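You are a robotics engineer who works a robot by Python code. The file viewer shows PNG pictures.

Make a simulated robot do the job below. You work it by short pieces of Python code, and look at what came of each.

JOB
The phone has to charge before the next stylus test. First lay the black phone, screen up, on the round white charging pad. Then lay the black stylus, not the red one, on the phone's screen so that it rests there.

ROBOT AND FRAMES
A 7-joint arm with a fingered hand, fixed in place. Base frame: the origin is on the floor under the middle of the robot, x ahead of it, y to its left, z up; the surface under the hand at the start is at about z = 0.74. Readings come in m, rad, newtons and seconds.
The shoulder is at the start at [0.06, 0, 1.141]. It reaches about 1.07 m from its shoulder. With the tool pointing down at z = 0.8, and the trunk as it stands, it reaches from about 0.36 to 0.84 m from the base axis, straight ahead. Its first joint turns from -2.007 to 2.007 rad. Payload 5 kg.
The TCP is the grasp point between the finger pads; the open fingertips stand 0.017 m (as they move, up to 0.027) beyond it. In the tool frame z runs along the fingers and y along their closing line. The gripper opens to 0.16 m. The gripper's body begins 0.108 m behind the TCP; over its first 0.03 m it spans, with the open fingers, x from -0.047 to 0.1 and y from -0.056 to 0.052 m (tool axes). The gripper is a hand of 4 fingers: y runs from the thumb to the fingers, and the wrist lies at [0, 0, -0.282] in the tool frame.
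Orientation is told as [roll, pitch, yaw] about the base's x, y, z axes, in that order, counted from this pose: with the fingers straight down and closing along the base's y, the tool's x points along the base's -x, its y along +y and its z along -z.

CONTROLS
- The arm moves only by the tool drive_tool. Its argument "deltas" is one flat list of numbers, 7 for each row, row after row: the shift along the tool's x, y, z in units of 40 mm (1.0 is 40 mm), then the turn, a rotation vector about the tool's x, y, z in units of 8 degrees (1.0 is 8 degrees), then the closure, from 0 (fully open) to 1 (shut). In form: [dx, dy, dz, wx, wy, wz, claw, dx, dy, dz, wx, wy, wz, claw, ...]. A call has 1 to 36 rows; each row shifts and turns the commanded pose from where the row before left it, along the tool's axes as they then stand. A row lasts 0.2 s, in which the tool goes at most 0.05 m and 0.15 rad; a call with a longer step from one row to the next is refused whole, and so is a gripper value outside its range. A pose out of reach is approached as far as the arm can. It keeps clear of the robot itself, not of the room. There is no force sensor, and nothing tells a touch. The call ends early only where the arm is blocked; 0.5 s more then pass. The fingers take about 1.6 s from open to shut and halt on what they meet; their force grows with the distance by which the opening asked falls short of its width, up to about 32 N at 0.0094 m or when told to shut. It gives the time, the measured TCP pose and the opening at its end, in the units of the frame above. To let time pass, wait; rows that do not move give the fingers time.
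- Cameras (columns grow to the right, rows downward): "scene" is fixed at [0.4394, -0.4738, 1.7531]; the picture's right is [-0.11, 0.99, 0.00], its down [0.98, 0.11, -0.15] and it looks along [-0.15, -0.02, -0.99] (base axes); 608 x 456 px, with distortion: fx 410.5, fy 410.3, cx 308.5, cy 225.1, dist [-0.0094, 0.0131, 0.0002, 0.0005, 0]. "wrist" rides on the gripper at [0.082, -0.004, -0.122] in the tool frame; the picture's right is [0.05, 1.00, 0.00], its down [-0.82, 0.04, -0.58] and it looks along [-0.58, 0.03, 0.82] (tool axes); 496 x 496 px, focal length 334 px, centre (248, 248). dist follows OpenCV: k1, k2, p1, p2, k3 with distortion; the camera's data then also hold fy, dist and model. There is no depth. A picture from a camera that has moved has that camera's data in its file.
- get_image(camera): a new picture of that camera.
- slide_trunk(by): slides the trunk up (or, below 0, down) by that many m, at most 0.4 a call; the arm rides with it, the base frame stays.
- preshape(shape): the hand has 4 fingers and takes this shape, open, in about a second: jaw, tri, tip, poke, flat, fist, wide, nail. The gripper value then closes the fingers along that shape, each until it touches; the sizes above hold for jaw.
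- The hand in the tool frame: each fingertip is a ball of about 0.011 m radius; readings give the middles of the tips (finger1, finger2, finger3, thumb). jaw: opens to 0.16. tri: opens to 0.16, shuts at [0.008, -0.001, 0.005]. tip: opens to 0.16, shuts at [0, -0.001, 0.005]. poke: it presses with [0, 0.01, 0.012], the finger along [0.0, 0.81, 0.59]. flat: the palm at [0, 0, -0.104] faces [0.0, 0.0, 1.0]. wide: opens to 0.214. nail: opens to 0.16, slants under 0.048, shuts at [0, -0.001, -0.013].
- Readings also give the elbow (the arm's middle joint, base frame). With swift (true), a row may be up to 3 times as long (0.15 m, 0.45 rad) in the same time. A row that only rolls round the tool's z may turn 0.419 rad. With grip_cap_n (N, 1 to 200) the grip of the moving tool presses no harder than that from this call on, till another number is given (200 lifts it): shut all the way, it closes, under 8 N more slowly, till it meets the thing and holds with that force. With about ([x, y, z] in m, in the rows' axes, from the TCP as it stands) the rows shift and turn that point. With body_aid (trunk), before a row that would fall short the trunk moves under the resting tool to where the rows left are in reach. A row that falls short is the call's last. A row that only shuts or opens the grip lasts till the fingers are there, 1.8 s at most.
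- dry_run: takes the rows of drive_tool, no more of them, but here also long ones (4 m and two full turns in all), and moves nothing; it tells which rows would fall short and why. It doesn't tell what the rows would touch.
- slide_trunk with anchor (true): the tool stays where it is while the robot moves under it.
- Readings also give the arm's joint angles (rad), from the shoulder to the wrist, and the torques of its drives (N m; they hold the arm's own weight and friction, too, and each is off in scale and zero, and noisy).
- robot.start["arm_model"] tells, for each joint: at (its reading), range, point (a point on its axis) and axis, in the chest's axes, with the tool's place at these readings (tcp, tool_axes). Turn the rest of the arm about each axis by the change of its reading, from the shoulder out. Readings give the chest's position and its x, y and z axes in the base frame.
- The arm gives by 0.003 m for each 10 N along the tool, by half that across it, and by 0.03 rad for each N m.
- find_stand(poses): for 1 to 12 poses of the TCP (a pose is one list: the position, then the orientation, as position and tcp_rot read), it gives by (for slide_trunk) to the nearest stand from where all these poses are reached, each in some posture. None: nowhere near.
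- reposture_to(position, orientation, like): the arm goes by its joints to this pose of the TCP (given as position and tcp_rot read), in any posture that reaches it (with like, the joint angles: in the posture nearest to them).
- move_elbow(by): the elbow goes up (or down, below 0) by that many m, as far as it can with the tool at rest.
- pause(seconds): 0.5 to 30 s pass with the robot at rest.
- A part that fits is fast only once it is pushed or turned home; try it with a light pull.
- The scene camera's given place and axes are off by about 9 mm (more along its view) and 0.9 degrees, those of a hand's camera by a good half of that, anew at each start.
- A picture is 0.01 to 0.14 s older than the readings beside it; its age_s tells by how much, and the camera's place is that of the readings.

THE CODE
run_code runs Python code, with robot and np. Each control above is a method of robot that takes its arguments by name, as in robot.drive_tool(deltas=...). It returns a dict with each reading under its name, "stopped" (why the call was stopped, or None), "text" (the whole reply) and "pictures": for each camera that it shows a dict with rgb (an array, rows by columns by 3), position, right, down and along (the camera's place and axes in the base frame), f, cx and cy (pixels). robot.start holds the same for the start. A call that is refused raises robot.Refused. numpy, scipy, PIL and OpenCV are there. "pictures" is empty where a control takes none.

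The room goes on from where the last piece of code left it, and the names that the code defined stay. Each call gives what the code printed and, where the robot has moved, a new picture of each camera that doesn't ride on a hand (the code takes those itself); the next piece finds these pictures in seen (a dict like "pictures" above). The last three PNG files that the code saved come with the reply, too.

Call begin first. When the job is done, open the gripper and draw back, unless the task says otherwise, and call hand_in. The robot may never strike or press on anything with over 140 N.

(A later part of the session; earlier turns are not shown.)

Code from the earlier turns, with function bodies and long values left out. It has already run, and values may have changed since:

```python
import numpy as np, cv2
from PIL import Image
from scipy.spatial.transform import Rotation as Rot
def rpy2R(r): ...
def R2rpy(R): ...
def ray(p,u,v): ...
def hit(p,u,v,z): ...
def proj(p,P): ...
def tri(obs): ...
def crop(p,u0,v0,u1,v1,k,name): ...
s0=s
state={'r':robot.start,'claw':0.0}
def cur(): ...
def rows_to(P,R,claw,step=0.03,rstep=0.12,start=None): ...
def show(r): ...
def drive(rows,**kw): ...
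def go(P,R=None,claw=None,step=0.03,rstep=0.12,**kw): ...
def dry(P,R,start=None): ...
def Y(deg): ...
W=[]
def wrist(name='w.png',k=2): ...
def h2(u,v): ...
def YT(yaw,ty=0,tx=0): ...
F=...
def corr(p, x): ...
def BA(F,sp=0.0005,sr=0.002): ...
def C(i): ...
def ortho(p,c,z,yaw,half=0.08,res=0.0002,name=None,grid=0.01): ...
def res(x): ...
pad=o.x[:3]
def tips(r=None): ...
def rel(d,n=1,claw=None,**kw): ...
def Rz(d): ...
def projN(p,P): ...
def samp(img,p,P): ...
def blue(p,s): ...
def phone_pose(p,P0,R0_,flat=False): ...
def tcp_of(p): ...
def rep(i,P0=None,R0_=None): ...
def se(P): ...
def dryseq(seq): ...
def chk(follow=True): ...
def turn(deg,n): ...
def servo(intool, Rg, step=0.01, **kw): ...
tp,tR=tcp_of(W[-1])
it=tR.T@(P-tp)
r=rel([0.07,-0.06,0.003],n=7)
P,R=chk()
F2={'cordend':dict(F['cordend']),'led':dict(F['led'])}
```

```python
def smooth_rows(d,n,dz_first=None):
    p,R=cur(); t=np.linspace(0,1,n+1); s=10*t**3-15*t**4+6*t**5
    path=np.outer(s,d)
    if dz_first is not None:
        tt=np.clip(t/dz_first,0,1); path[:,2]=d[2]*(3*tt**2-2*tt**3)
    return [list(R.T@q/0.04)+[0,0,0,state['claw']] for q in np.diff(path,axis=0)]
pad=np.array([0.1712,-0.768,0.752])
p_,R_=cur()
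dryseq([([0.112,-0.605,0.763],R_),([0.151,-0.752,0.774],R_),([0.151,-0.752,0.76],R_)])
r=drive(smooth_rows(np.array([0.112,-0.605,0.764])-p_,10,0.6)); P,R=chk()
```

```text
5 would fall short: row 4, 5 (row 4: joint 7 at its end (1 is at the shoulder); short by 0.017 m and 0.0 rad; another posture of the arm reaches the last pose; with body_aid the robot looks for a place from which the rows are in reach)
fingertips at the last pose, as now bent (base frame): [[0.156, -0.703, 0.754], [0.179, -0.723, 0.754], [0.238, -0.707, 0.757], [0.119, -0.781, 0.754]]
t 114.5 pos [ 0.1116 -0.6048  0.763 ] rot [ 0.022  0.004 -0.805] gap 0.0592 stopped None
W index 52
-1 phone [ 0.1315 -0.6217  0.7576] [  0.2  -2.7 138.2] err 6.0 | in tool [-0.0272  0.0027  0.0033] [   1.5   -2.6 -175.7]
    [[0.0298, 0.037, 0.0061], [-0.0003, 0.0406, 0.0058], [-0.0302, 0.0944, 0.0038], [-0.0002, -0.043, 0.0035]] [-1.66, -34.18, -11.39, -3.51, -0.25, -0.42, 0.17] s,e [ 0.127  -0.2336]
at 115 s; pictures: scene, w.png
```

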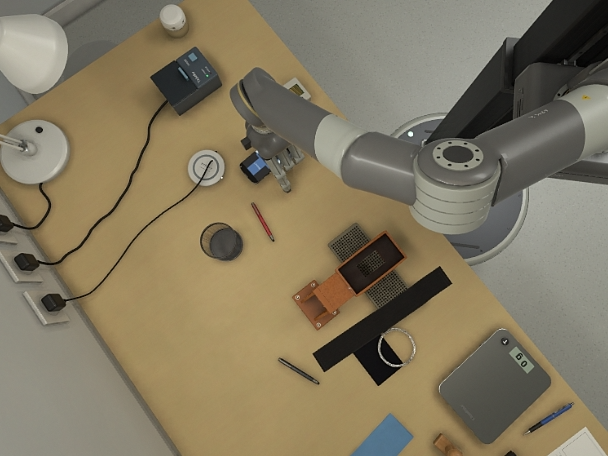

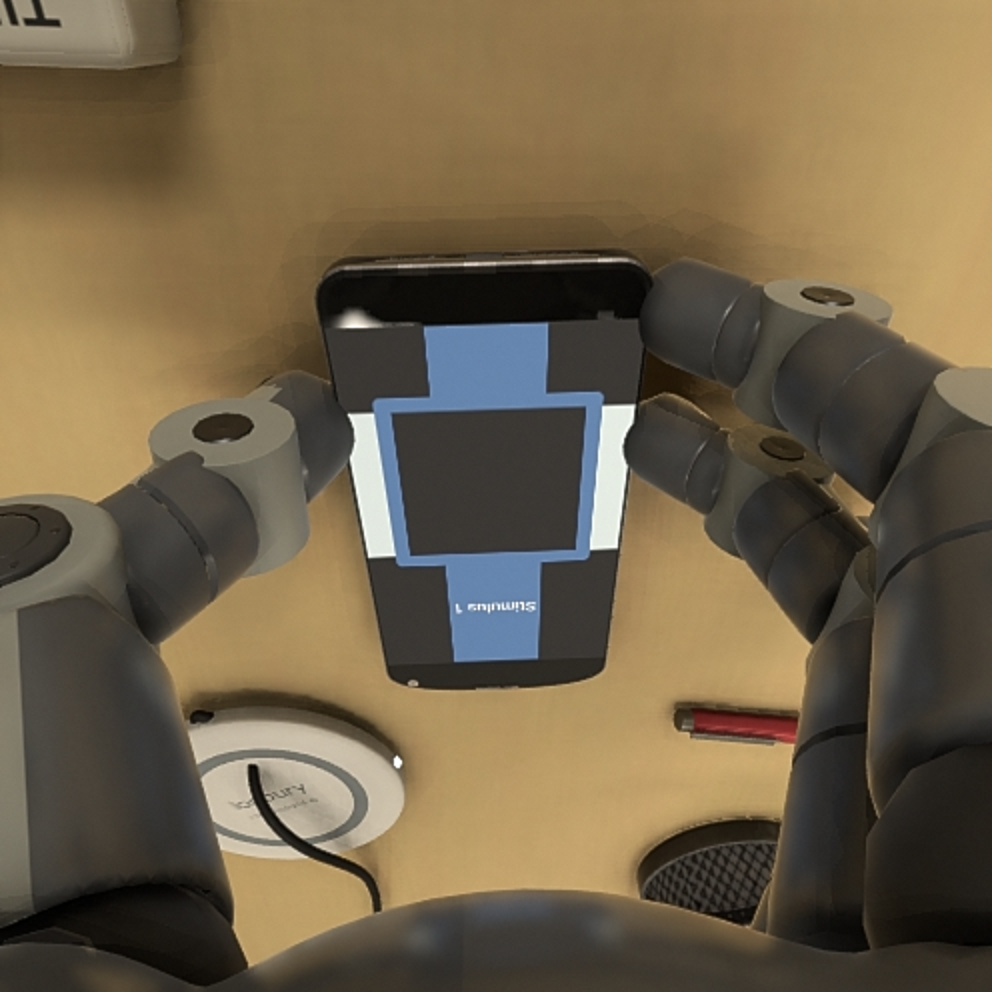

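```python
def smooth_to(P,R,n,start=None):
    p,Rc=start if start is not None else cur(); t=np.linspace(0,1,n+1); s=np.diff(10*t**3-15*t**4+6*t**5)
    rv=Rot.from_matrix(Rc.T@R).as_rotvec(); rows=[]; d=np.array(P)-p
    for k in s:
        rows.append(list(Rc.T@(d*k)/0.04)+list(rv*k/np.radians(8))+[state['claw']]); Rc=Rc@Rot.from_rotvec(rv*k).as_matrix()
    return rows
tp,tR=tcp_of(W[-1]); it=tR.T@(P-tp)
Rp=Rz(38)@tR
tgt=np.array([pad[0],pad[1],P[2]+0.015])-Rp@it; print(tgt,R2rpy(Rp))
up=tp+[0,0,0.015]
rows=smooth_to(up,tR,5,(tp,tR))+smooth_to(tgt,Rp,13,(up,tR))
d=robot.dry_run(deltas=[float(x) for row in rows for x in row]); print(d['text'])
if d['text'].startswith('every'):
    r=drive(rows); P,R=chk(); print(tips())
```

```text
[ 0.1439 -0.7669  0.776 ] [ 0.0221  0.0046 -0.1413]
every row is in reach
fingertips at the last pose, as now bent (base frame): [[0.119, -0.725, 0.773], [0.149, -0.727, 0.773], [0.187, -0.678, 0.776], [0.138, -0.809, 0.773]]
t 118.6 pos [ 0.1431 -0.7675  0.7759] rot [ 0.018  0.    -0.142] gap 0.0588 stopped None
W index 53
-1 phone [ 0.1705 -0.7673  0.7734] [  0.6  -2.6 176.4] err 6.1 | in tool [-0.0273  0.0027  0.0035] [   1.5   -2.7 -175.6]
    [[0.0298, 0.037, 0.0061], [-0.0003, 0.0406, 0.0058], [-0.0302, 0.0944, 0.0038], [-0.0002, -0.043, 0.0035]] [-2.33, -42.81, -4.38, -6.16, -0.33, -0.46, 0.23] s,e [ 0.0514 -0.3639]
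[[ 0.1189 -0.7266  0.7705]
 [ 0.1492 -0.7273  0.7708]
 [ 0.1864 -0.6783  0.7738]
 [ 0.1372 -0.81    0.7716]]
at 119 s; pictures: scene, w.png
```

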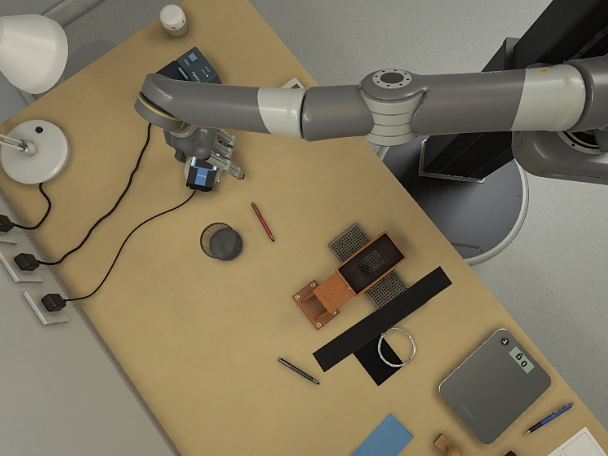

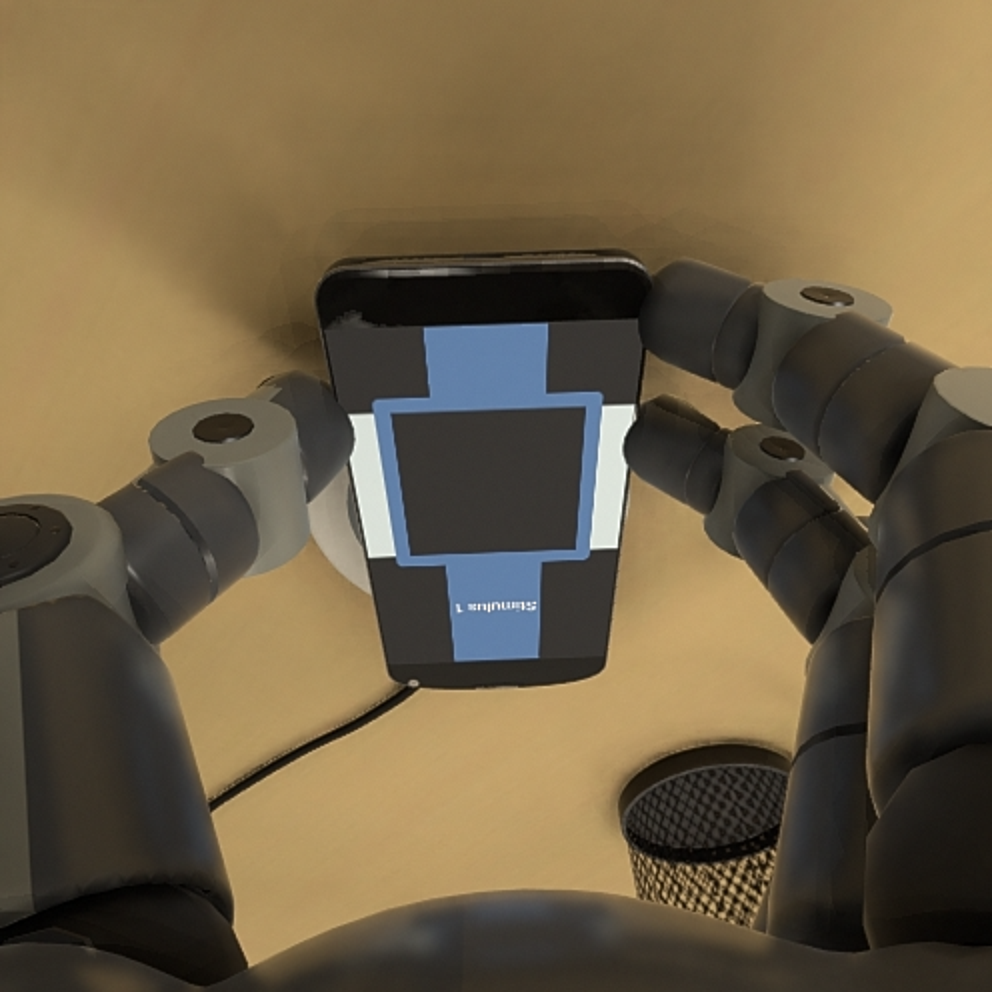

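```python
Image.fromarray(np.hstack([ortho(C(-1),pad,0.752,0,half=0.1,res=0.00025),ortho(C(52),pad,0.752,0,half=0.1,res=0.00025)])).save('a.png')
sc=seen['scene']
a=np.hstack([s0['rgb'][110:330,30:260],sc['rgb'][110:330,30:260]])
Image.fromarray(a).resize((a.shape[1]*4,a.shape[0]*4),Image.BICUBIC).save('b.png')
```

```text
at 119 s; pictures: a.png, b.png
```

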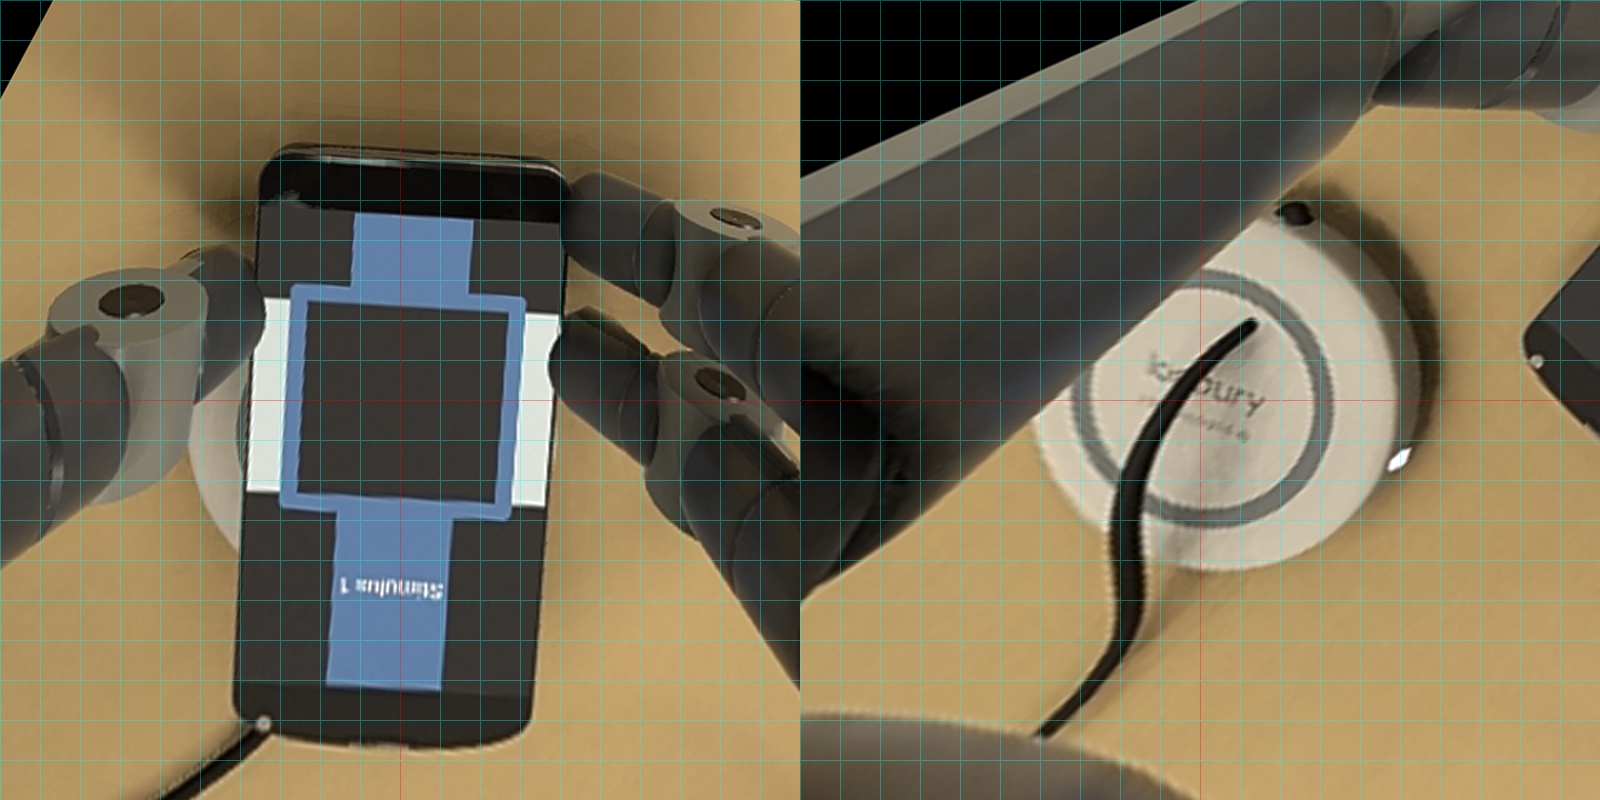

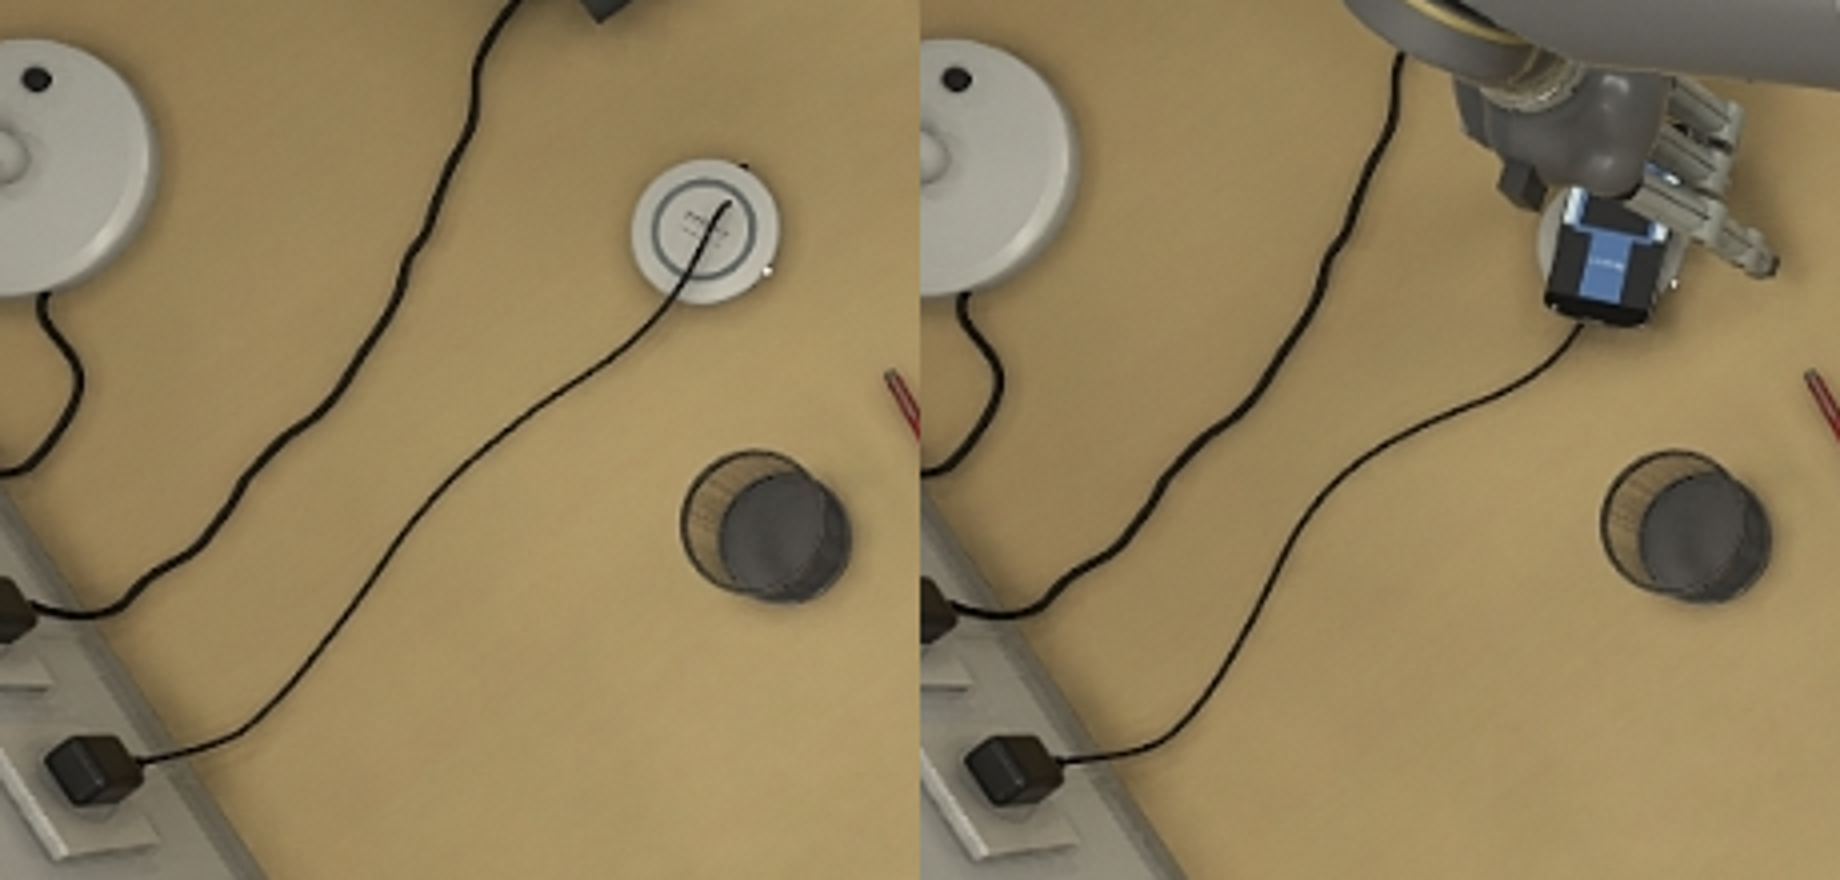

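```python
pad0=pad.copy(); pad=np.array([0.1802,-0.7757,0.752])
d=pad-P; d[2]=0.001
r=drive(smooth_rows(d,6)); P,R=chk(); print(tips())
ortho(C(-1),pad,0.752,0,half=0.08,name='a.png');
```

```text
t 119.8 pos [ 0.1485 -0.7699  0.7783] rot [ 0.018 -0.003 -0.143] gap 0.0588 stopped None
W index 54
-1 phone [ 0.1763 -0.7708  0.7726] [  0.5  -2.6 176.3] err 6.1 | in tool [-0.0273  0.0027  0.0035] [   1.5   -2.8 -175.6]
    [[0.0298, 0.037, 0.0061], [-0.0003, 0.0406, 0.0058], [-0.0302, 0.0944, 0.0038], [-0.0002, -0.043, 0.0035]] [-1.47, -43.03, -1.36, -7.04, -0.29, -0.3, 0.09] s,e [ 0.053  -0.3706]
[[ 0.1243 -0.7289  0.7728]
 [ 0.1546 -0.7297  0.7732]
 [ 0.1919 -0.6807  0.7763]
 [ 0.1426 -0.8124  0.774 ]]
at 120 s; pictures: scene, w.png, a.png
```

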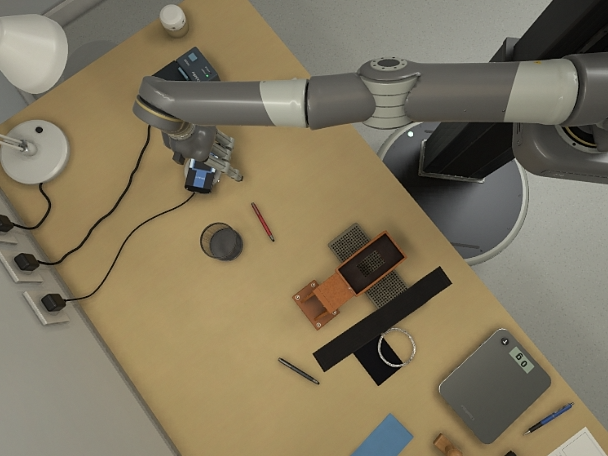

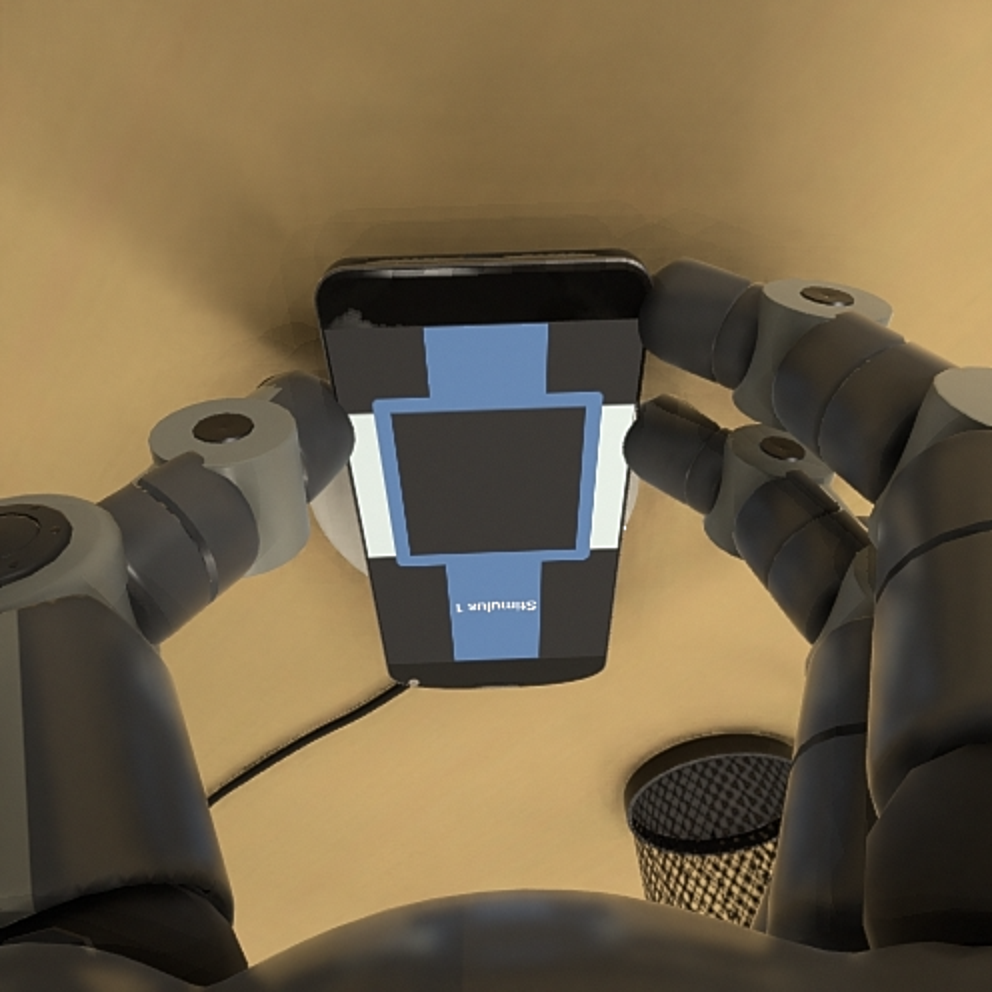

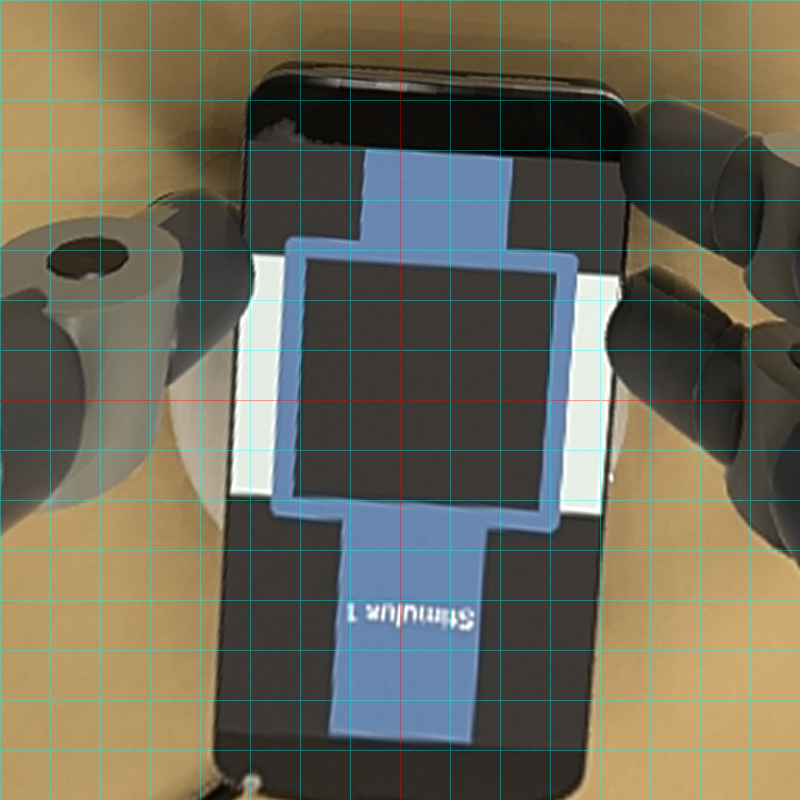

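```python
pad=np.array([0.179,-0.7757,0.752])
r=drive([[0]*6+[1.0]]*3); P,R=chk()
d=pad-P; d[2]=-0.004; print(d)
r=drive(smooth_rows(d,4)+[[0]*6+[1.0]]*2); P,R=chk(); print(tips())
ortho(C(-1),pad,0.752,0,half=0.08,name='a.png');
```

```text
t 120.4 pos [ 0.1484 -0.77    0.7783] rot [ 0.018 -0.003 -0.143] gap 0.0588 stopped None
W index 55
-1 phone [ 0.1763 -0.7709  0.7727] [  0.5  -2.6 176.3] err 6.1 | in tool [-0.0273  0.0027  0.0035] [   1.5   -2.8 -175.6]
    [[0.0298, 0.037, 0.0061], [-0.0003, 0.0406, 0.0058], [-0.0302, 0.0944, 0.0038], [-0.0002, -0.043, 0.0035]] [-1.67, -42.93, -1.32, -7.32, -0.35, -0.27, 0.18] s,e [ 0.053  -0.3706]
[ 0.0027 -0.0048 -0.004 ]
t 121.1 pos [ 0.1501 -0.77    0.7757] rot [ 0.017 -0.004 -0.142] gap 0.0588 stopped None
W index 56
-1 phone [ 0.1755 -0.7709  0.7708] [  0.7  -2.6 176.3] err 6.1 | in tool [-0.0273  0.0027  0.0035] [   1.5   -2.8 -175.6]
    [[0.0298, 0.037, 0.0061], [-0.0003, 0.0406, 0.0058], [-0.0302, 0.0944, 0.0038], [-0.0002, -0.043, 0.0035]] [-1.65, -42.2, -2.64, -8.22, -0.42, -0.4, 0.23] s,e [ 0.0523 -0.3701]
[[ 0.1259 -0.7291  0.7701]
 [ 0.1562 -0.7298  0.7706]
 [ 0.1934 -0.6808  0.7736]
 [ 0.1442 -0.8125  0.7715]]
at 121 s; pictures: scene, w.png, a.png
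```

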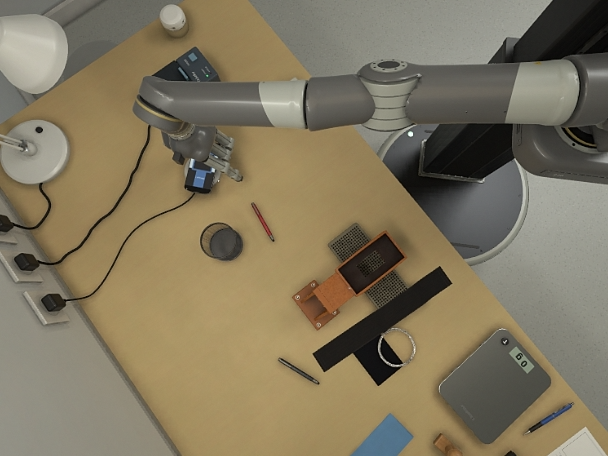

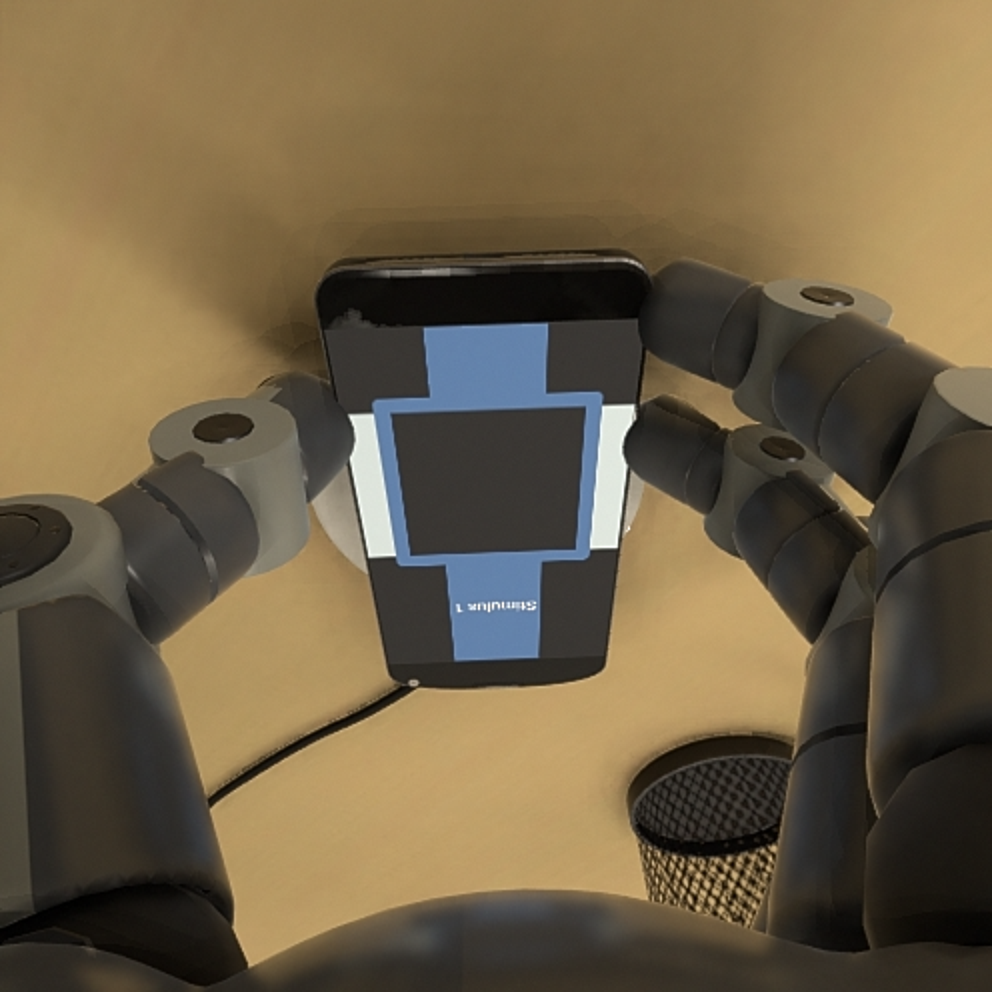

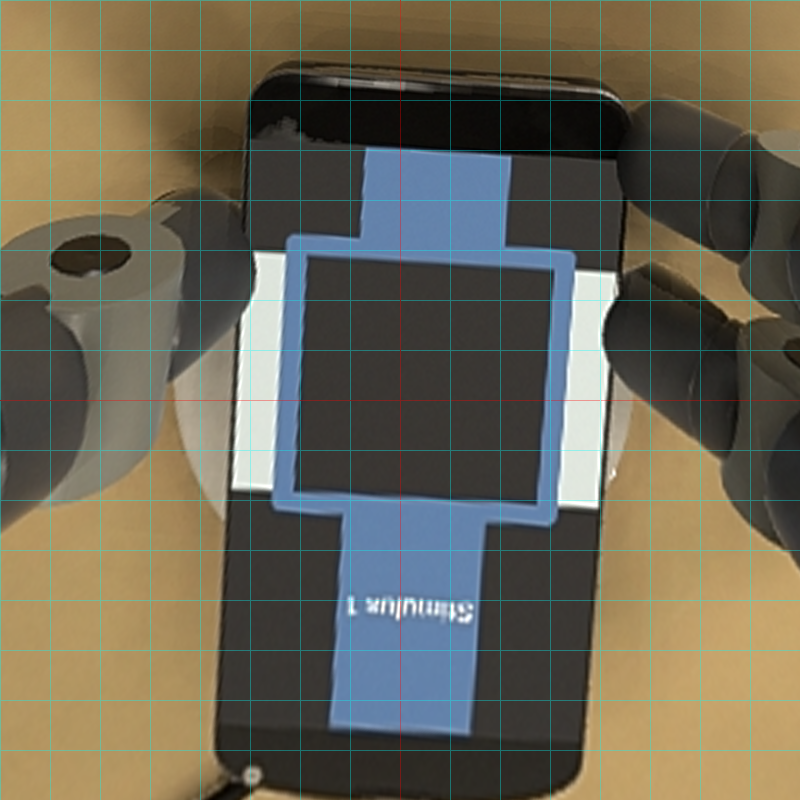

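```python
print(r['text'])
p_,R_=cur()
dryseq([(p_+[0.003,-0.005,-0.008],R_)])
print(robot.find_stand(poses=[[0.153,-0.785,0.765,*r['tcp_rot']],[0.153,-0.785,0.80,*r['tcp_rot']]])['text'])
```

```text
clock: 121.1
position: [0.1501, -0.77, 0.7757]
tcp_rot: [0.017, -0.004, -0.142]
finger_gap: 0.0588
shape: tri
fingertips: [[0.0298, 0.037, 0.0061], [-0.0003, 0.0406, 0.0058], [-0.0302, 0.0944, 0.0038], [-0.0002, -0.043, 0.0035]]
joint angles: [1.384, 1.611, -0.838, 0.195, 0.344, 1.698, 2.806]
joint torques: [-1.65, -42.2, -2.64, -8.22, -0.42, -0.4, 0.23]
elbow: [0.103, -0.3859, 1.0953]
out of reach, approached as far as the arm can: row 3 (row 3: the arm is stretched; short by 0.004 m and 0.0 rad)
joints allow a turn about the tool's z of: [0.175, -5.76]
trunk travel left (down, up): [-0.752, 0.238]
chest position: [-0.0001, -0.0001, 1.1418]
chest axes: [[1.0, 0.0, -0.0002], [0.0, 1.0, 0.0003], [0.0002, -0.0003, 1.0]]
1 would fall short: row 1 (row 1: the arm is stretched; short by 0.009 m and 0.0 rad; the last pose is in reach with the trunk moved by -0.05 m; with body_aid the robot looks for a place from which the rows are in reach)
fingertips at the last pose, as now bent (base frame): [[0.128, -0.733, 0.763], [0.158, -0.735, 0.763], [0.195, -0.686, 0.766], [0.146, -0.817, 0.763]]
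by: None
at 121 s; pictures: scene
```

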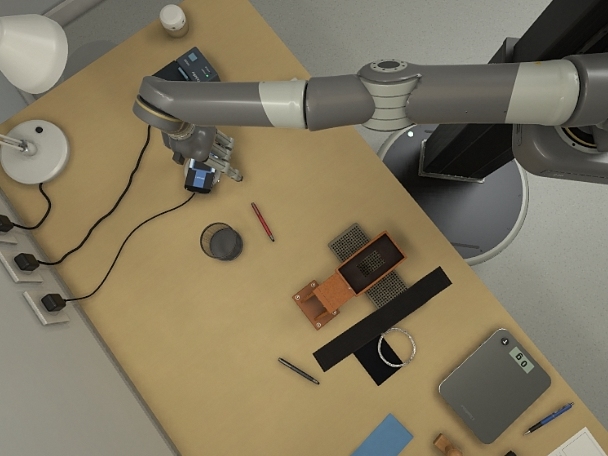

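```python
p_,R_=cur()
Rn=Rot.from_euler('x',-0.6,degrees=True).as_matrix()@R_
r=drive(smooth_to(p_+[0,0.002,0.006],Rn,4)); print(r['joint angles'])
r=robot.slide_trunk(by=-0.08,anchor=True); state['r']=r; print(r['text'])
P,R=chk()
```

```text
t 122.2 pos [ 0.1509 -0.7686  0.7827] rot [ 0.007  0.    -0.143] gap 0.0588 stopped None
[1.307, 1.496, -0.721, 0.443, 0.284, 1.576, 2.784]
clock: 124.0
position: [0.1496, -0.7673, 0.7827]
tcp_rot: [0.007, 0.0, -0.143]
finger_gap: 0.0588
shape: tri
fingertips: [[0.0298, 0.037, 0.0061], [-0.0003, 0.0406, 0.0058], [-0.0302, 0.0944, 0.0038], [-0.0002, -0.043, 0.0035]]
joint angles: [1.295, 1.496, -0.777, 0.456, 0.337, 1.583, 2.768]
joint torques: [-1.68, -42.44, -4.13, -8.11, -0.37, -0.36, 0.26]
elbow: [0.1376, -0.3786, 1.1326]
out of reach, approached as far as the arm can: row 1
trunk travel left (down, up): [-0.744, 0.246]
chest position: [-0.0001, -0.0007, 1.1358]
chest axes: [[1.0, 0.0, 0.0], [0.0, 1.0, 0.0004], [0.0, -0.0004, 1.0]]
W index 57
-1 phone [ 0.1772 -0.7691  0.7784] [  1.2  -2.8 176.3] err 6.1 | in tool [-0.0272  0.0026  0.0034] [   1.4   -2.8 -175.6]
    [[0.0298, 0.037, 0.0061], [-0.0003, 0.0406, 0.0058], [-0.0302, 0.0944, 0.0038], [-0.0002, -0.043, 0.0035]] [-1.68, -42.44, -4.13, -8.11, -0.37, -0.36, 0.26] s,e [ 0.0549 -0.37  ]
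at 124 s; pictures: scene, w.png
```

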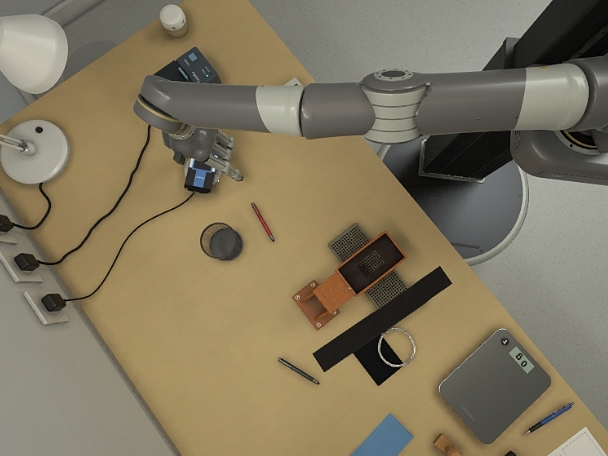

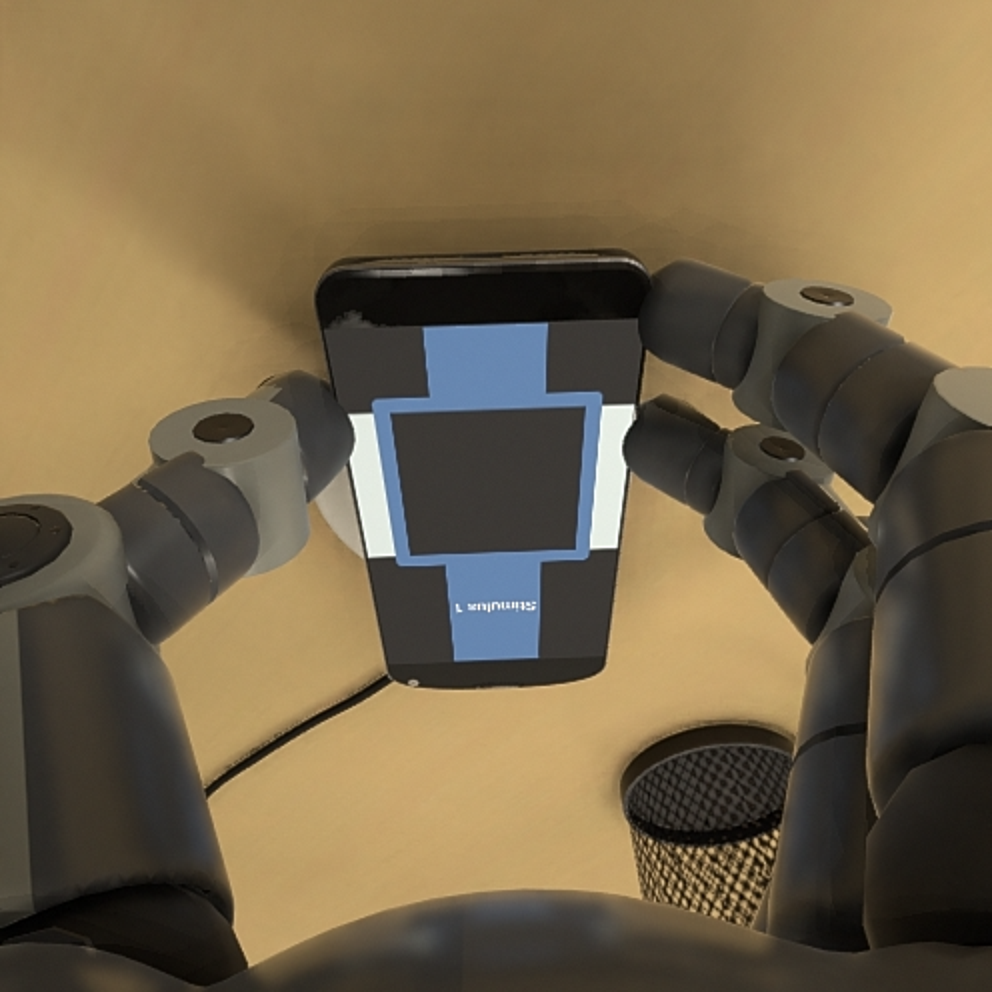

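```python
p_,R_=cur()
Rn=Rot.from_euler('x',-0.3,degrees=True).as_matrix()@R_
d=pad-P; d[2]=-0.011; d[1]+=0.001; print(d)
rows=smooth_to(p_+d,Rn,7)
print(robot.dry_run(deltas=[float(x) for row in rows for x in row])['text'])
r=drive(rows+[[0]*6+[1.0]]); print(r['text']); P,R=chk(); print(tips())
ortho(C(-1),pad,0.752,0,half=0.08,name='a.png');
```

```text
[ 0.0018 -0.0056 -0.011 ]
every row is in reach
fingertips at the last pose, as now bent (base frame): [[0.127, -0.731, 0.767], [0.157, -0.734, 0.767], [0.195, -0.685, 0.769], [0.145, -0.816, 0.769]]
t 125.7 pos [ 0.1519 -0.7728  0.7719] rot [ 0.001  0.001 -0.143] gap 0.0588 stopped None
clock: 125.7
position: [0.1519, -0.7728, 0.7719]
tcp_rot: [0.001, 0.001, -0.143]
finger_gap: 0.0588
shape: tri
fingertips: [[0.0298, 0.037, 0.0061], [-0.0003, 0.0406, 0.0058], [-0.0302, 0.0944, 0.0038], [-0.0002, -0.043, 0.0035]]
joint angles: [1.335, 1.557, -0.782, 0.332, 0.326, 1.616, 2.801]
joint torques: [-1.61, -42.94, -2.81, -8.16, -0.37, -0.44, 0.19]
elbow: [0.1212, -0.3882, 1.1109]
joints allow a turn about the tool's z of: [0.175, -5.934]
trunk travel left (down, up): [-0.744, 0.246]
chest position: [-0.0001, -0.0007, 1.1358]
chest axes: [[1.0, 0.0, 0.0], [0.0, 1.0, 0.0004], [0.0, -0.0004, 1.0]]
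W index 58
-1 phone [ 0.179  -0.7747  0.7678] [  1.4  -2.4 176.3] err 6.1 | in tool [-0.0272  0.0026  0.0032] [   1.3   -2.4 -175.6]
    [[0.0298, 0.037, 0.0061], [-0.0003, 0.0406, 0.0058], [-0.0302, 0.0944, 0.0038], [-0.0002, -0.043, 0.0035]] [-1.61, -42.94, -2.81, -8.16, -0.37, -0.44, 0.19] s,e [ 0.0522 -0.3752]
[[ 0.1277 -0.7319  0.7659]
 [ 0.158  -0.7327  0.7661]
 [ 0.1952 -0.6837  0.7682]
 [ 0.146  -0.8154  0.7684]]
at 126 s; pictures: scene, w.png, a.png
```

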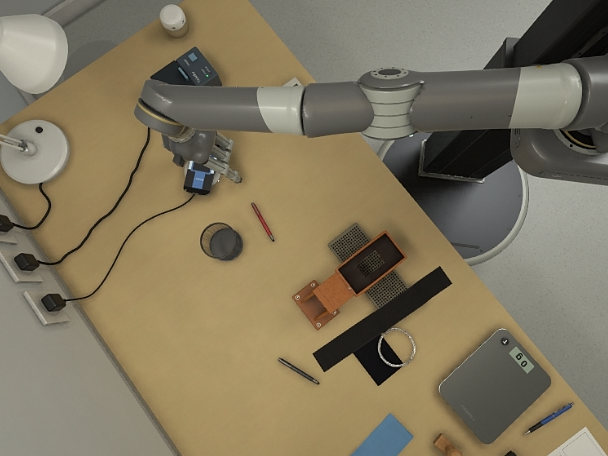

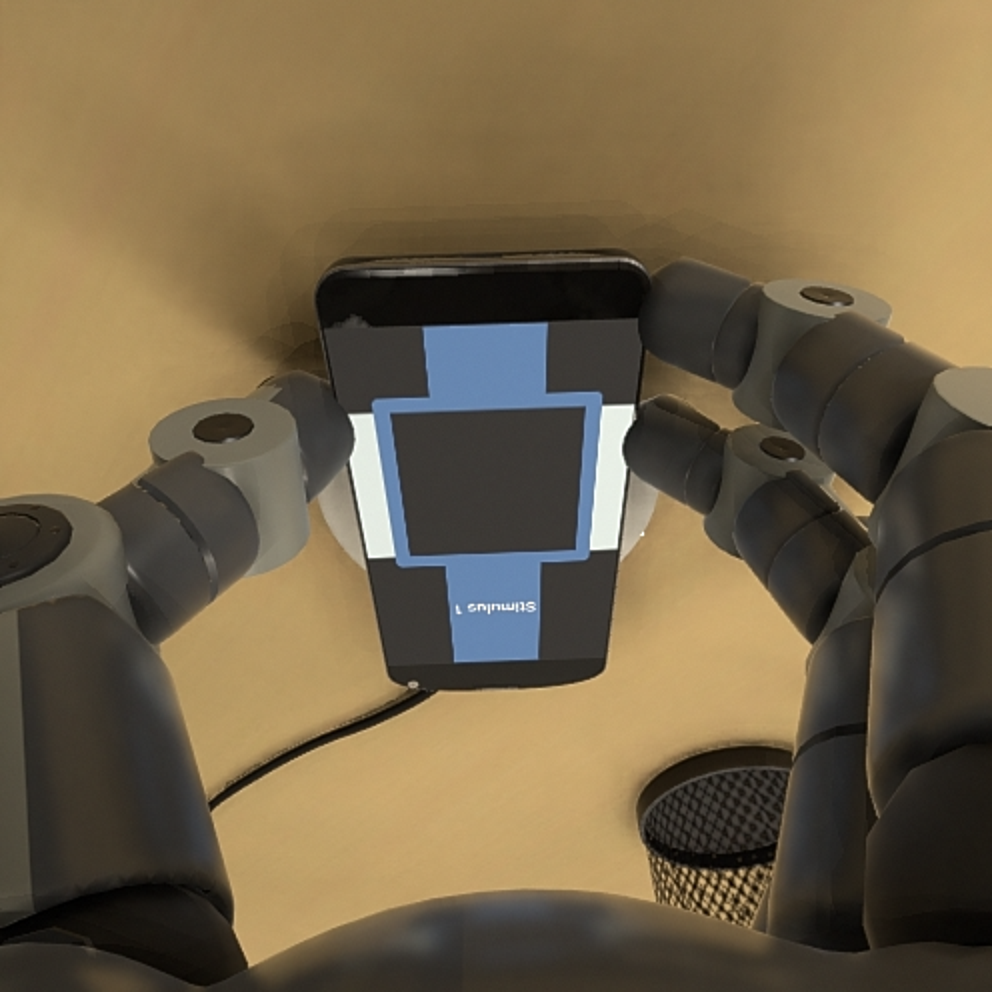

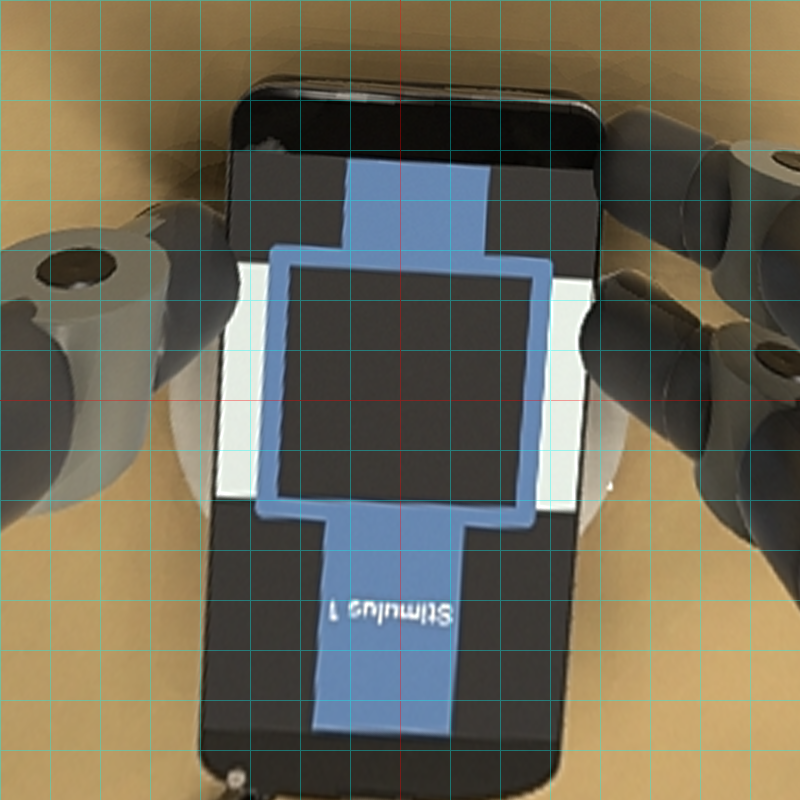

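```python
r=rel([0,0,-0.002],n=2); r=drive([[0]*6+[1.0]]*2); P,R=chk(); print(tips())
```

```text
t 126.3 pos [ 0.152  -0.7739  0.7703] rot [ 0.001  0.001 -0.141] gap 0.0588 stopped None
t 126.8 pos [ 0.1519 -0.7738  0.7704] rot [ 0.001 -0.001 -0.143] gap 0.0588 stopped None
W index 59
-1 phone [ 0.1773 -0.7734  0.7666] [  1.3  -2.3 176.3] err 6.1 | in tool [-0.0272  0.0026  0.0031] [   1.3   -2.3 -175.6]
    [[0.0298, 0.037, 0.0061], [-0.0003, 0.0406, 0.0058], [-0.0302, 0.0944, 0.0038], [-0.0002, -0.043, 0.0035]] [-1.43, -42.24, -2.97, -7.7, -0.5, -0.33, 0.21] s,e [ 0.0519 -0.3731]
[[ 0.1277 -0.7329  0.7643]
 [ 0.158  -0.7337  0.7646]
 [ 0.1952 -0.6847  0.7667]
 [ 0.146  -0.8164  0.7669]]
at 127 s; pictures: scene, w.png
```

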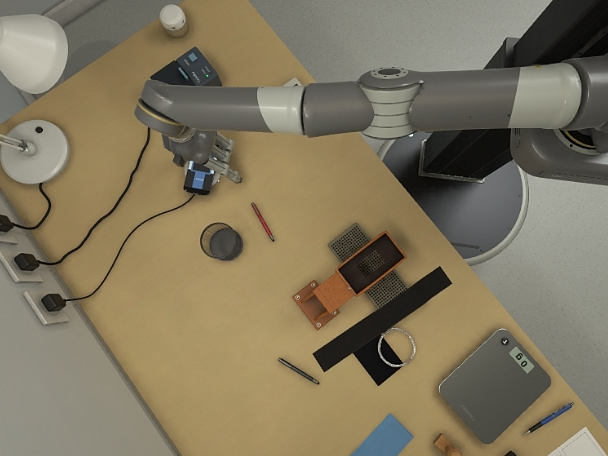

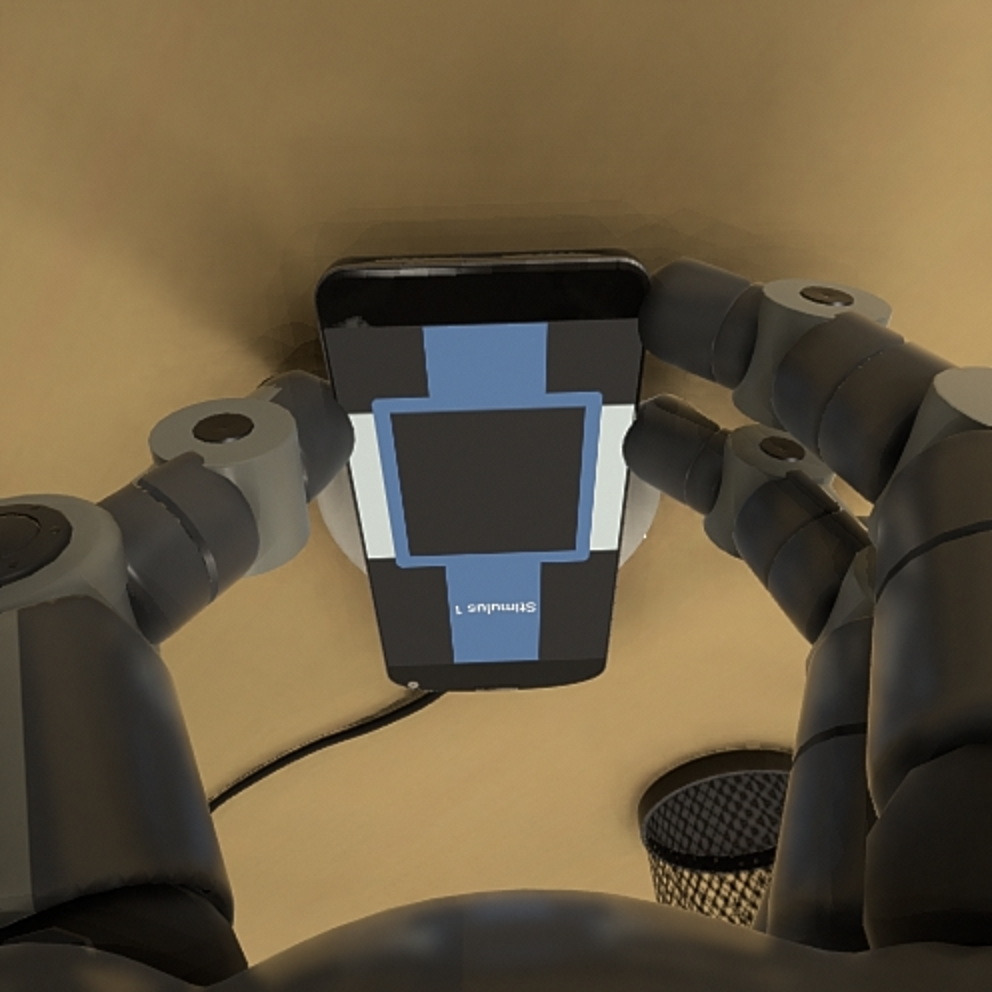

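```python
r=rel([0,0,-0.002],n=2); r=drive([[0]*6+[1.0]]*2); P,R=chk(); print(tips())
ortho(C(-1),pad,0.752,0,half=0.08,name='a.png');
```

```text
t 127.4 pos [ 0.1512 -0.7728  0.7691] rot [ 0.001  0.001 -0.143] gap 0.0588 stopped None
t 127.9 pos [ 0.1513 -0.7728  0.7691] rot [ 0.001 -0.001 -0.143] gap 0.0588 stopped None
W index 60
-1 phone [ 0.1783 -0.7748  0.7659] [  1.4  -1.8 176.3] err 30.1 | in tool [-0.0272  0.0025  0.0027] [   1.3   -1.9 -175.5]
    [[0.0298, 0.037, 0.0061], [-0.0003, 0.0406, 0.0058], [-0.0302, 0.0944, 0.0038], [-0.0002, -0.043, 0.0035]] [-2.42, -41.73, -2.39, -7.64, -0.38, -0.33, 0.28] s,e [ 0.0516 -0.3748]
[[ 0.1271 -0.7319  0.763 ]
 [ 0.1574 -0.7327  0.7633]
 [ 0.1946 -0.6837  0.7654]
 [ 0.1454 -0.8154  0.7656]]
at 128 s; pictures: scene, w.png, a.png
```

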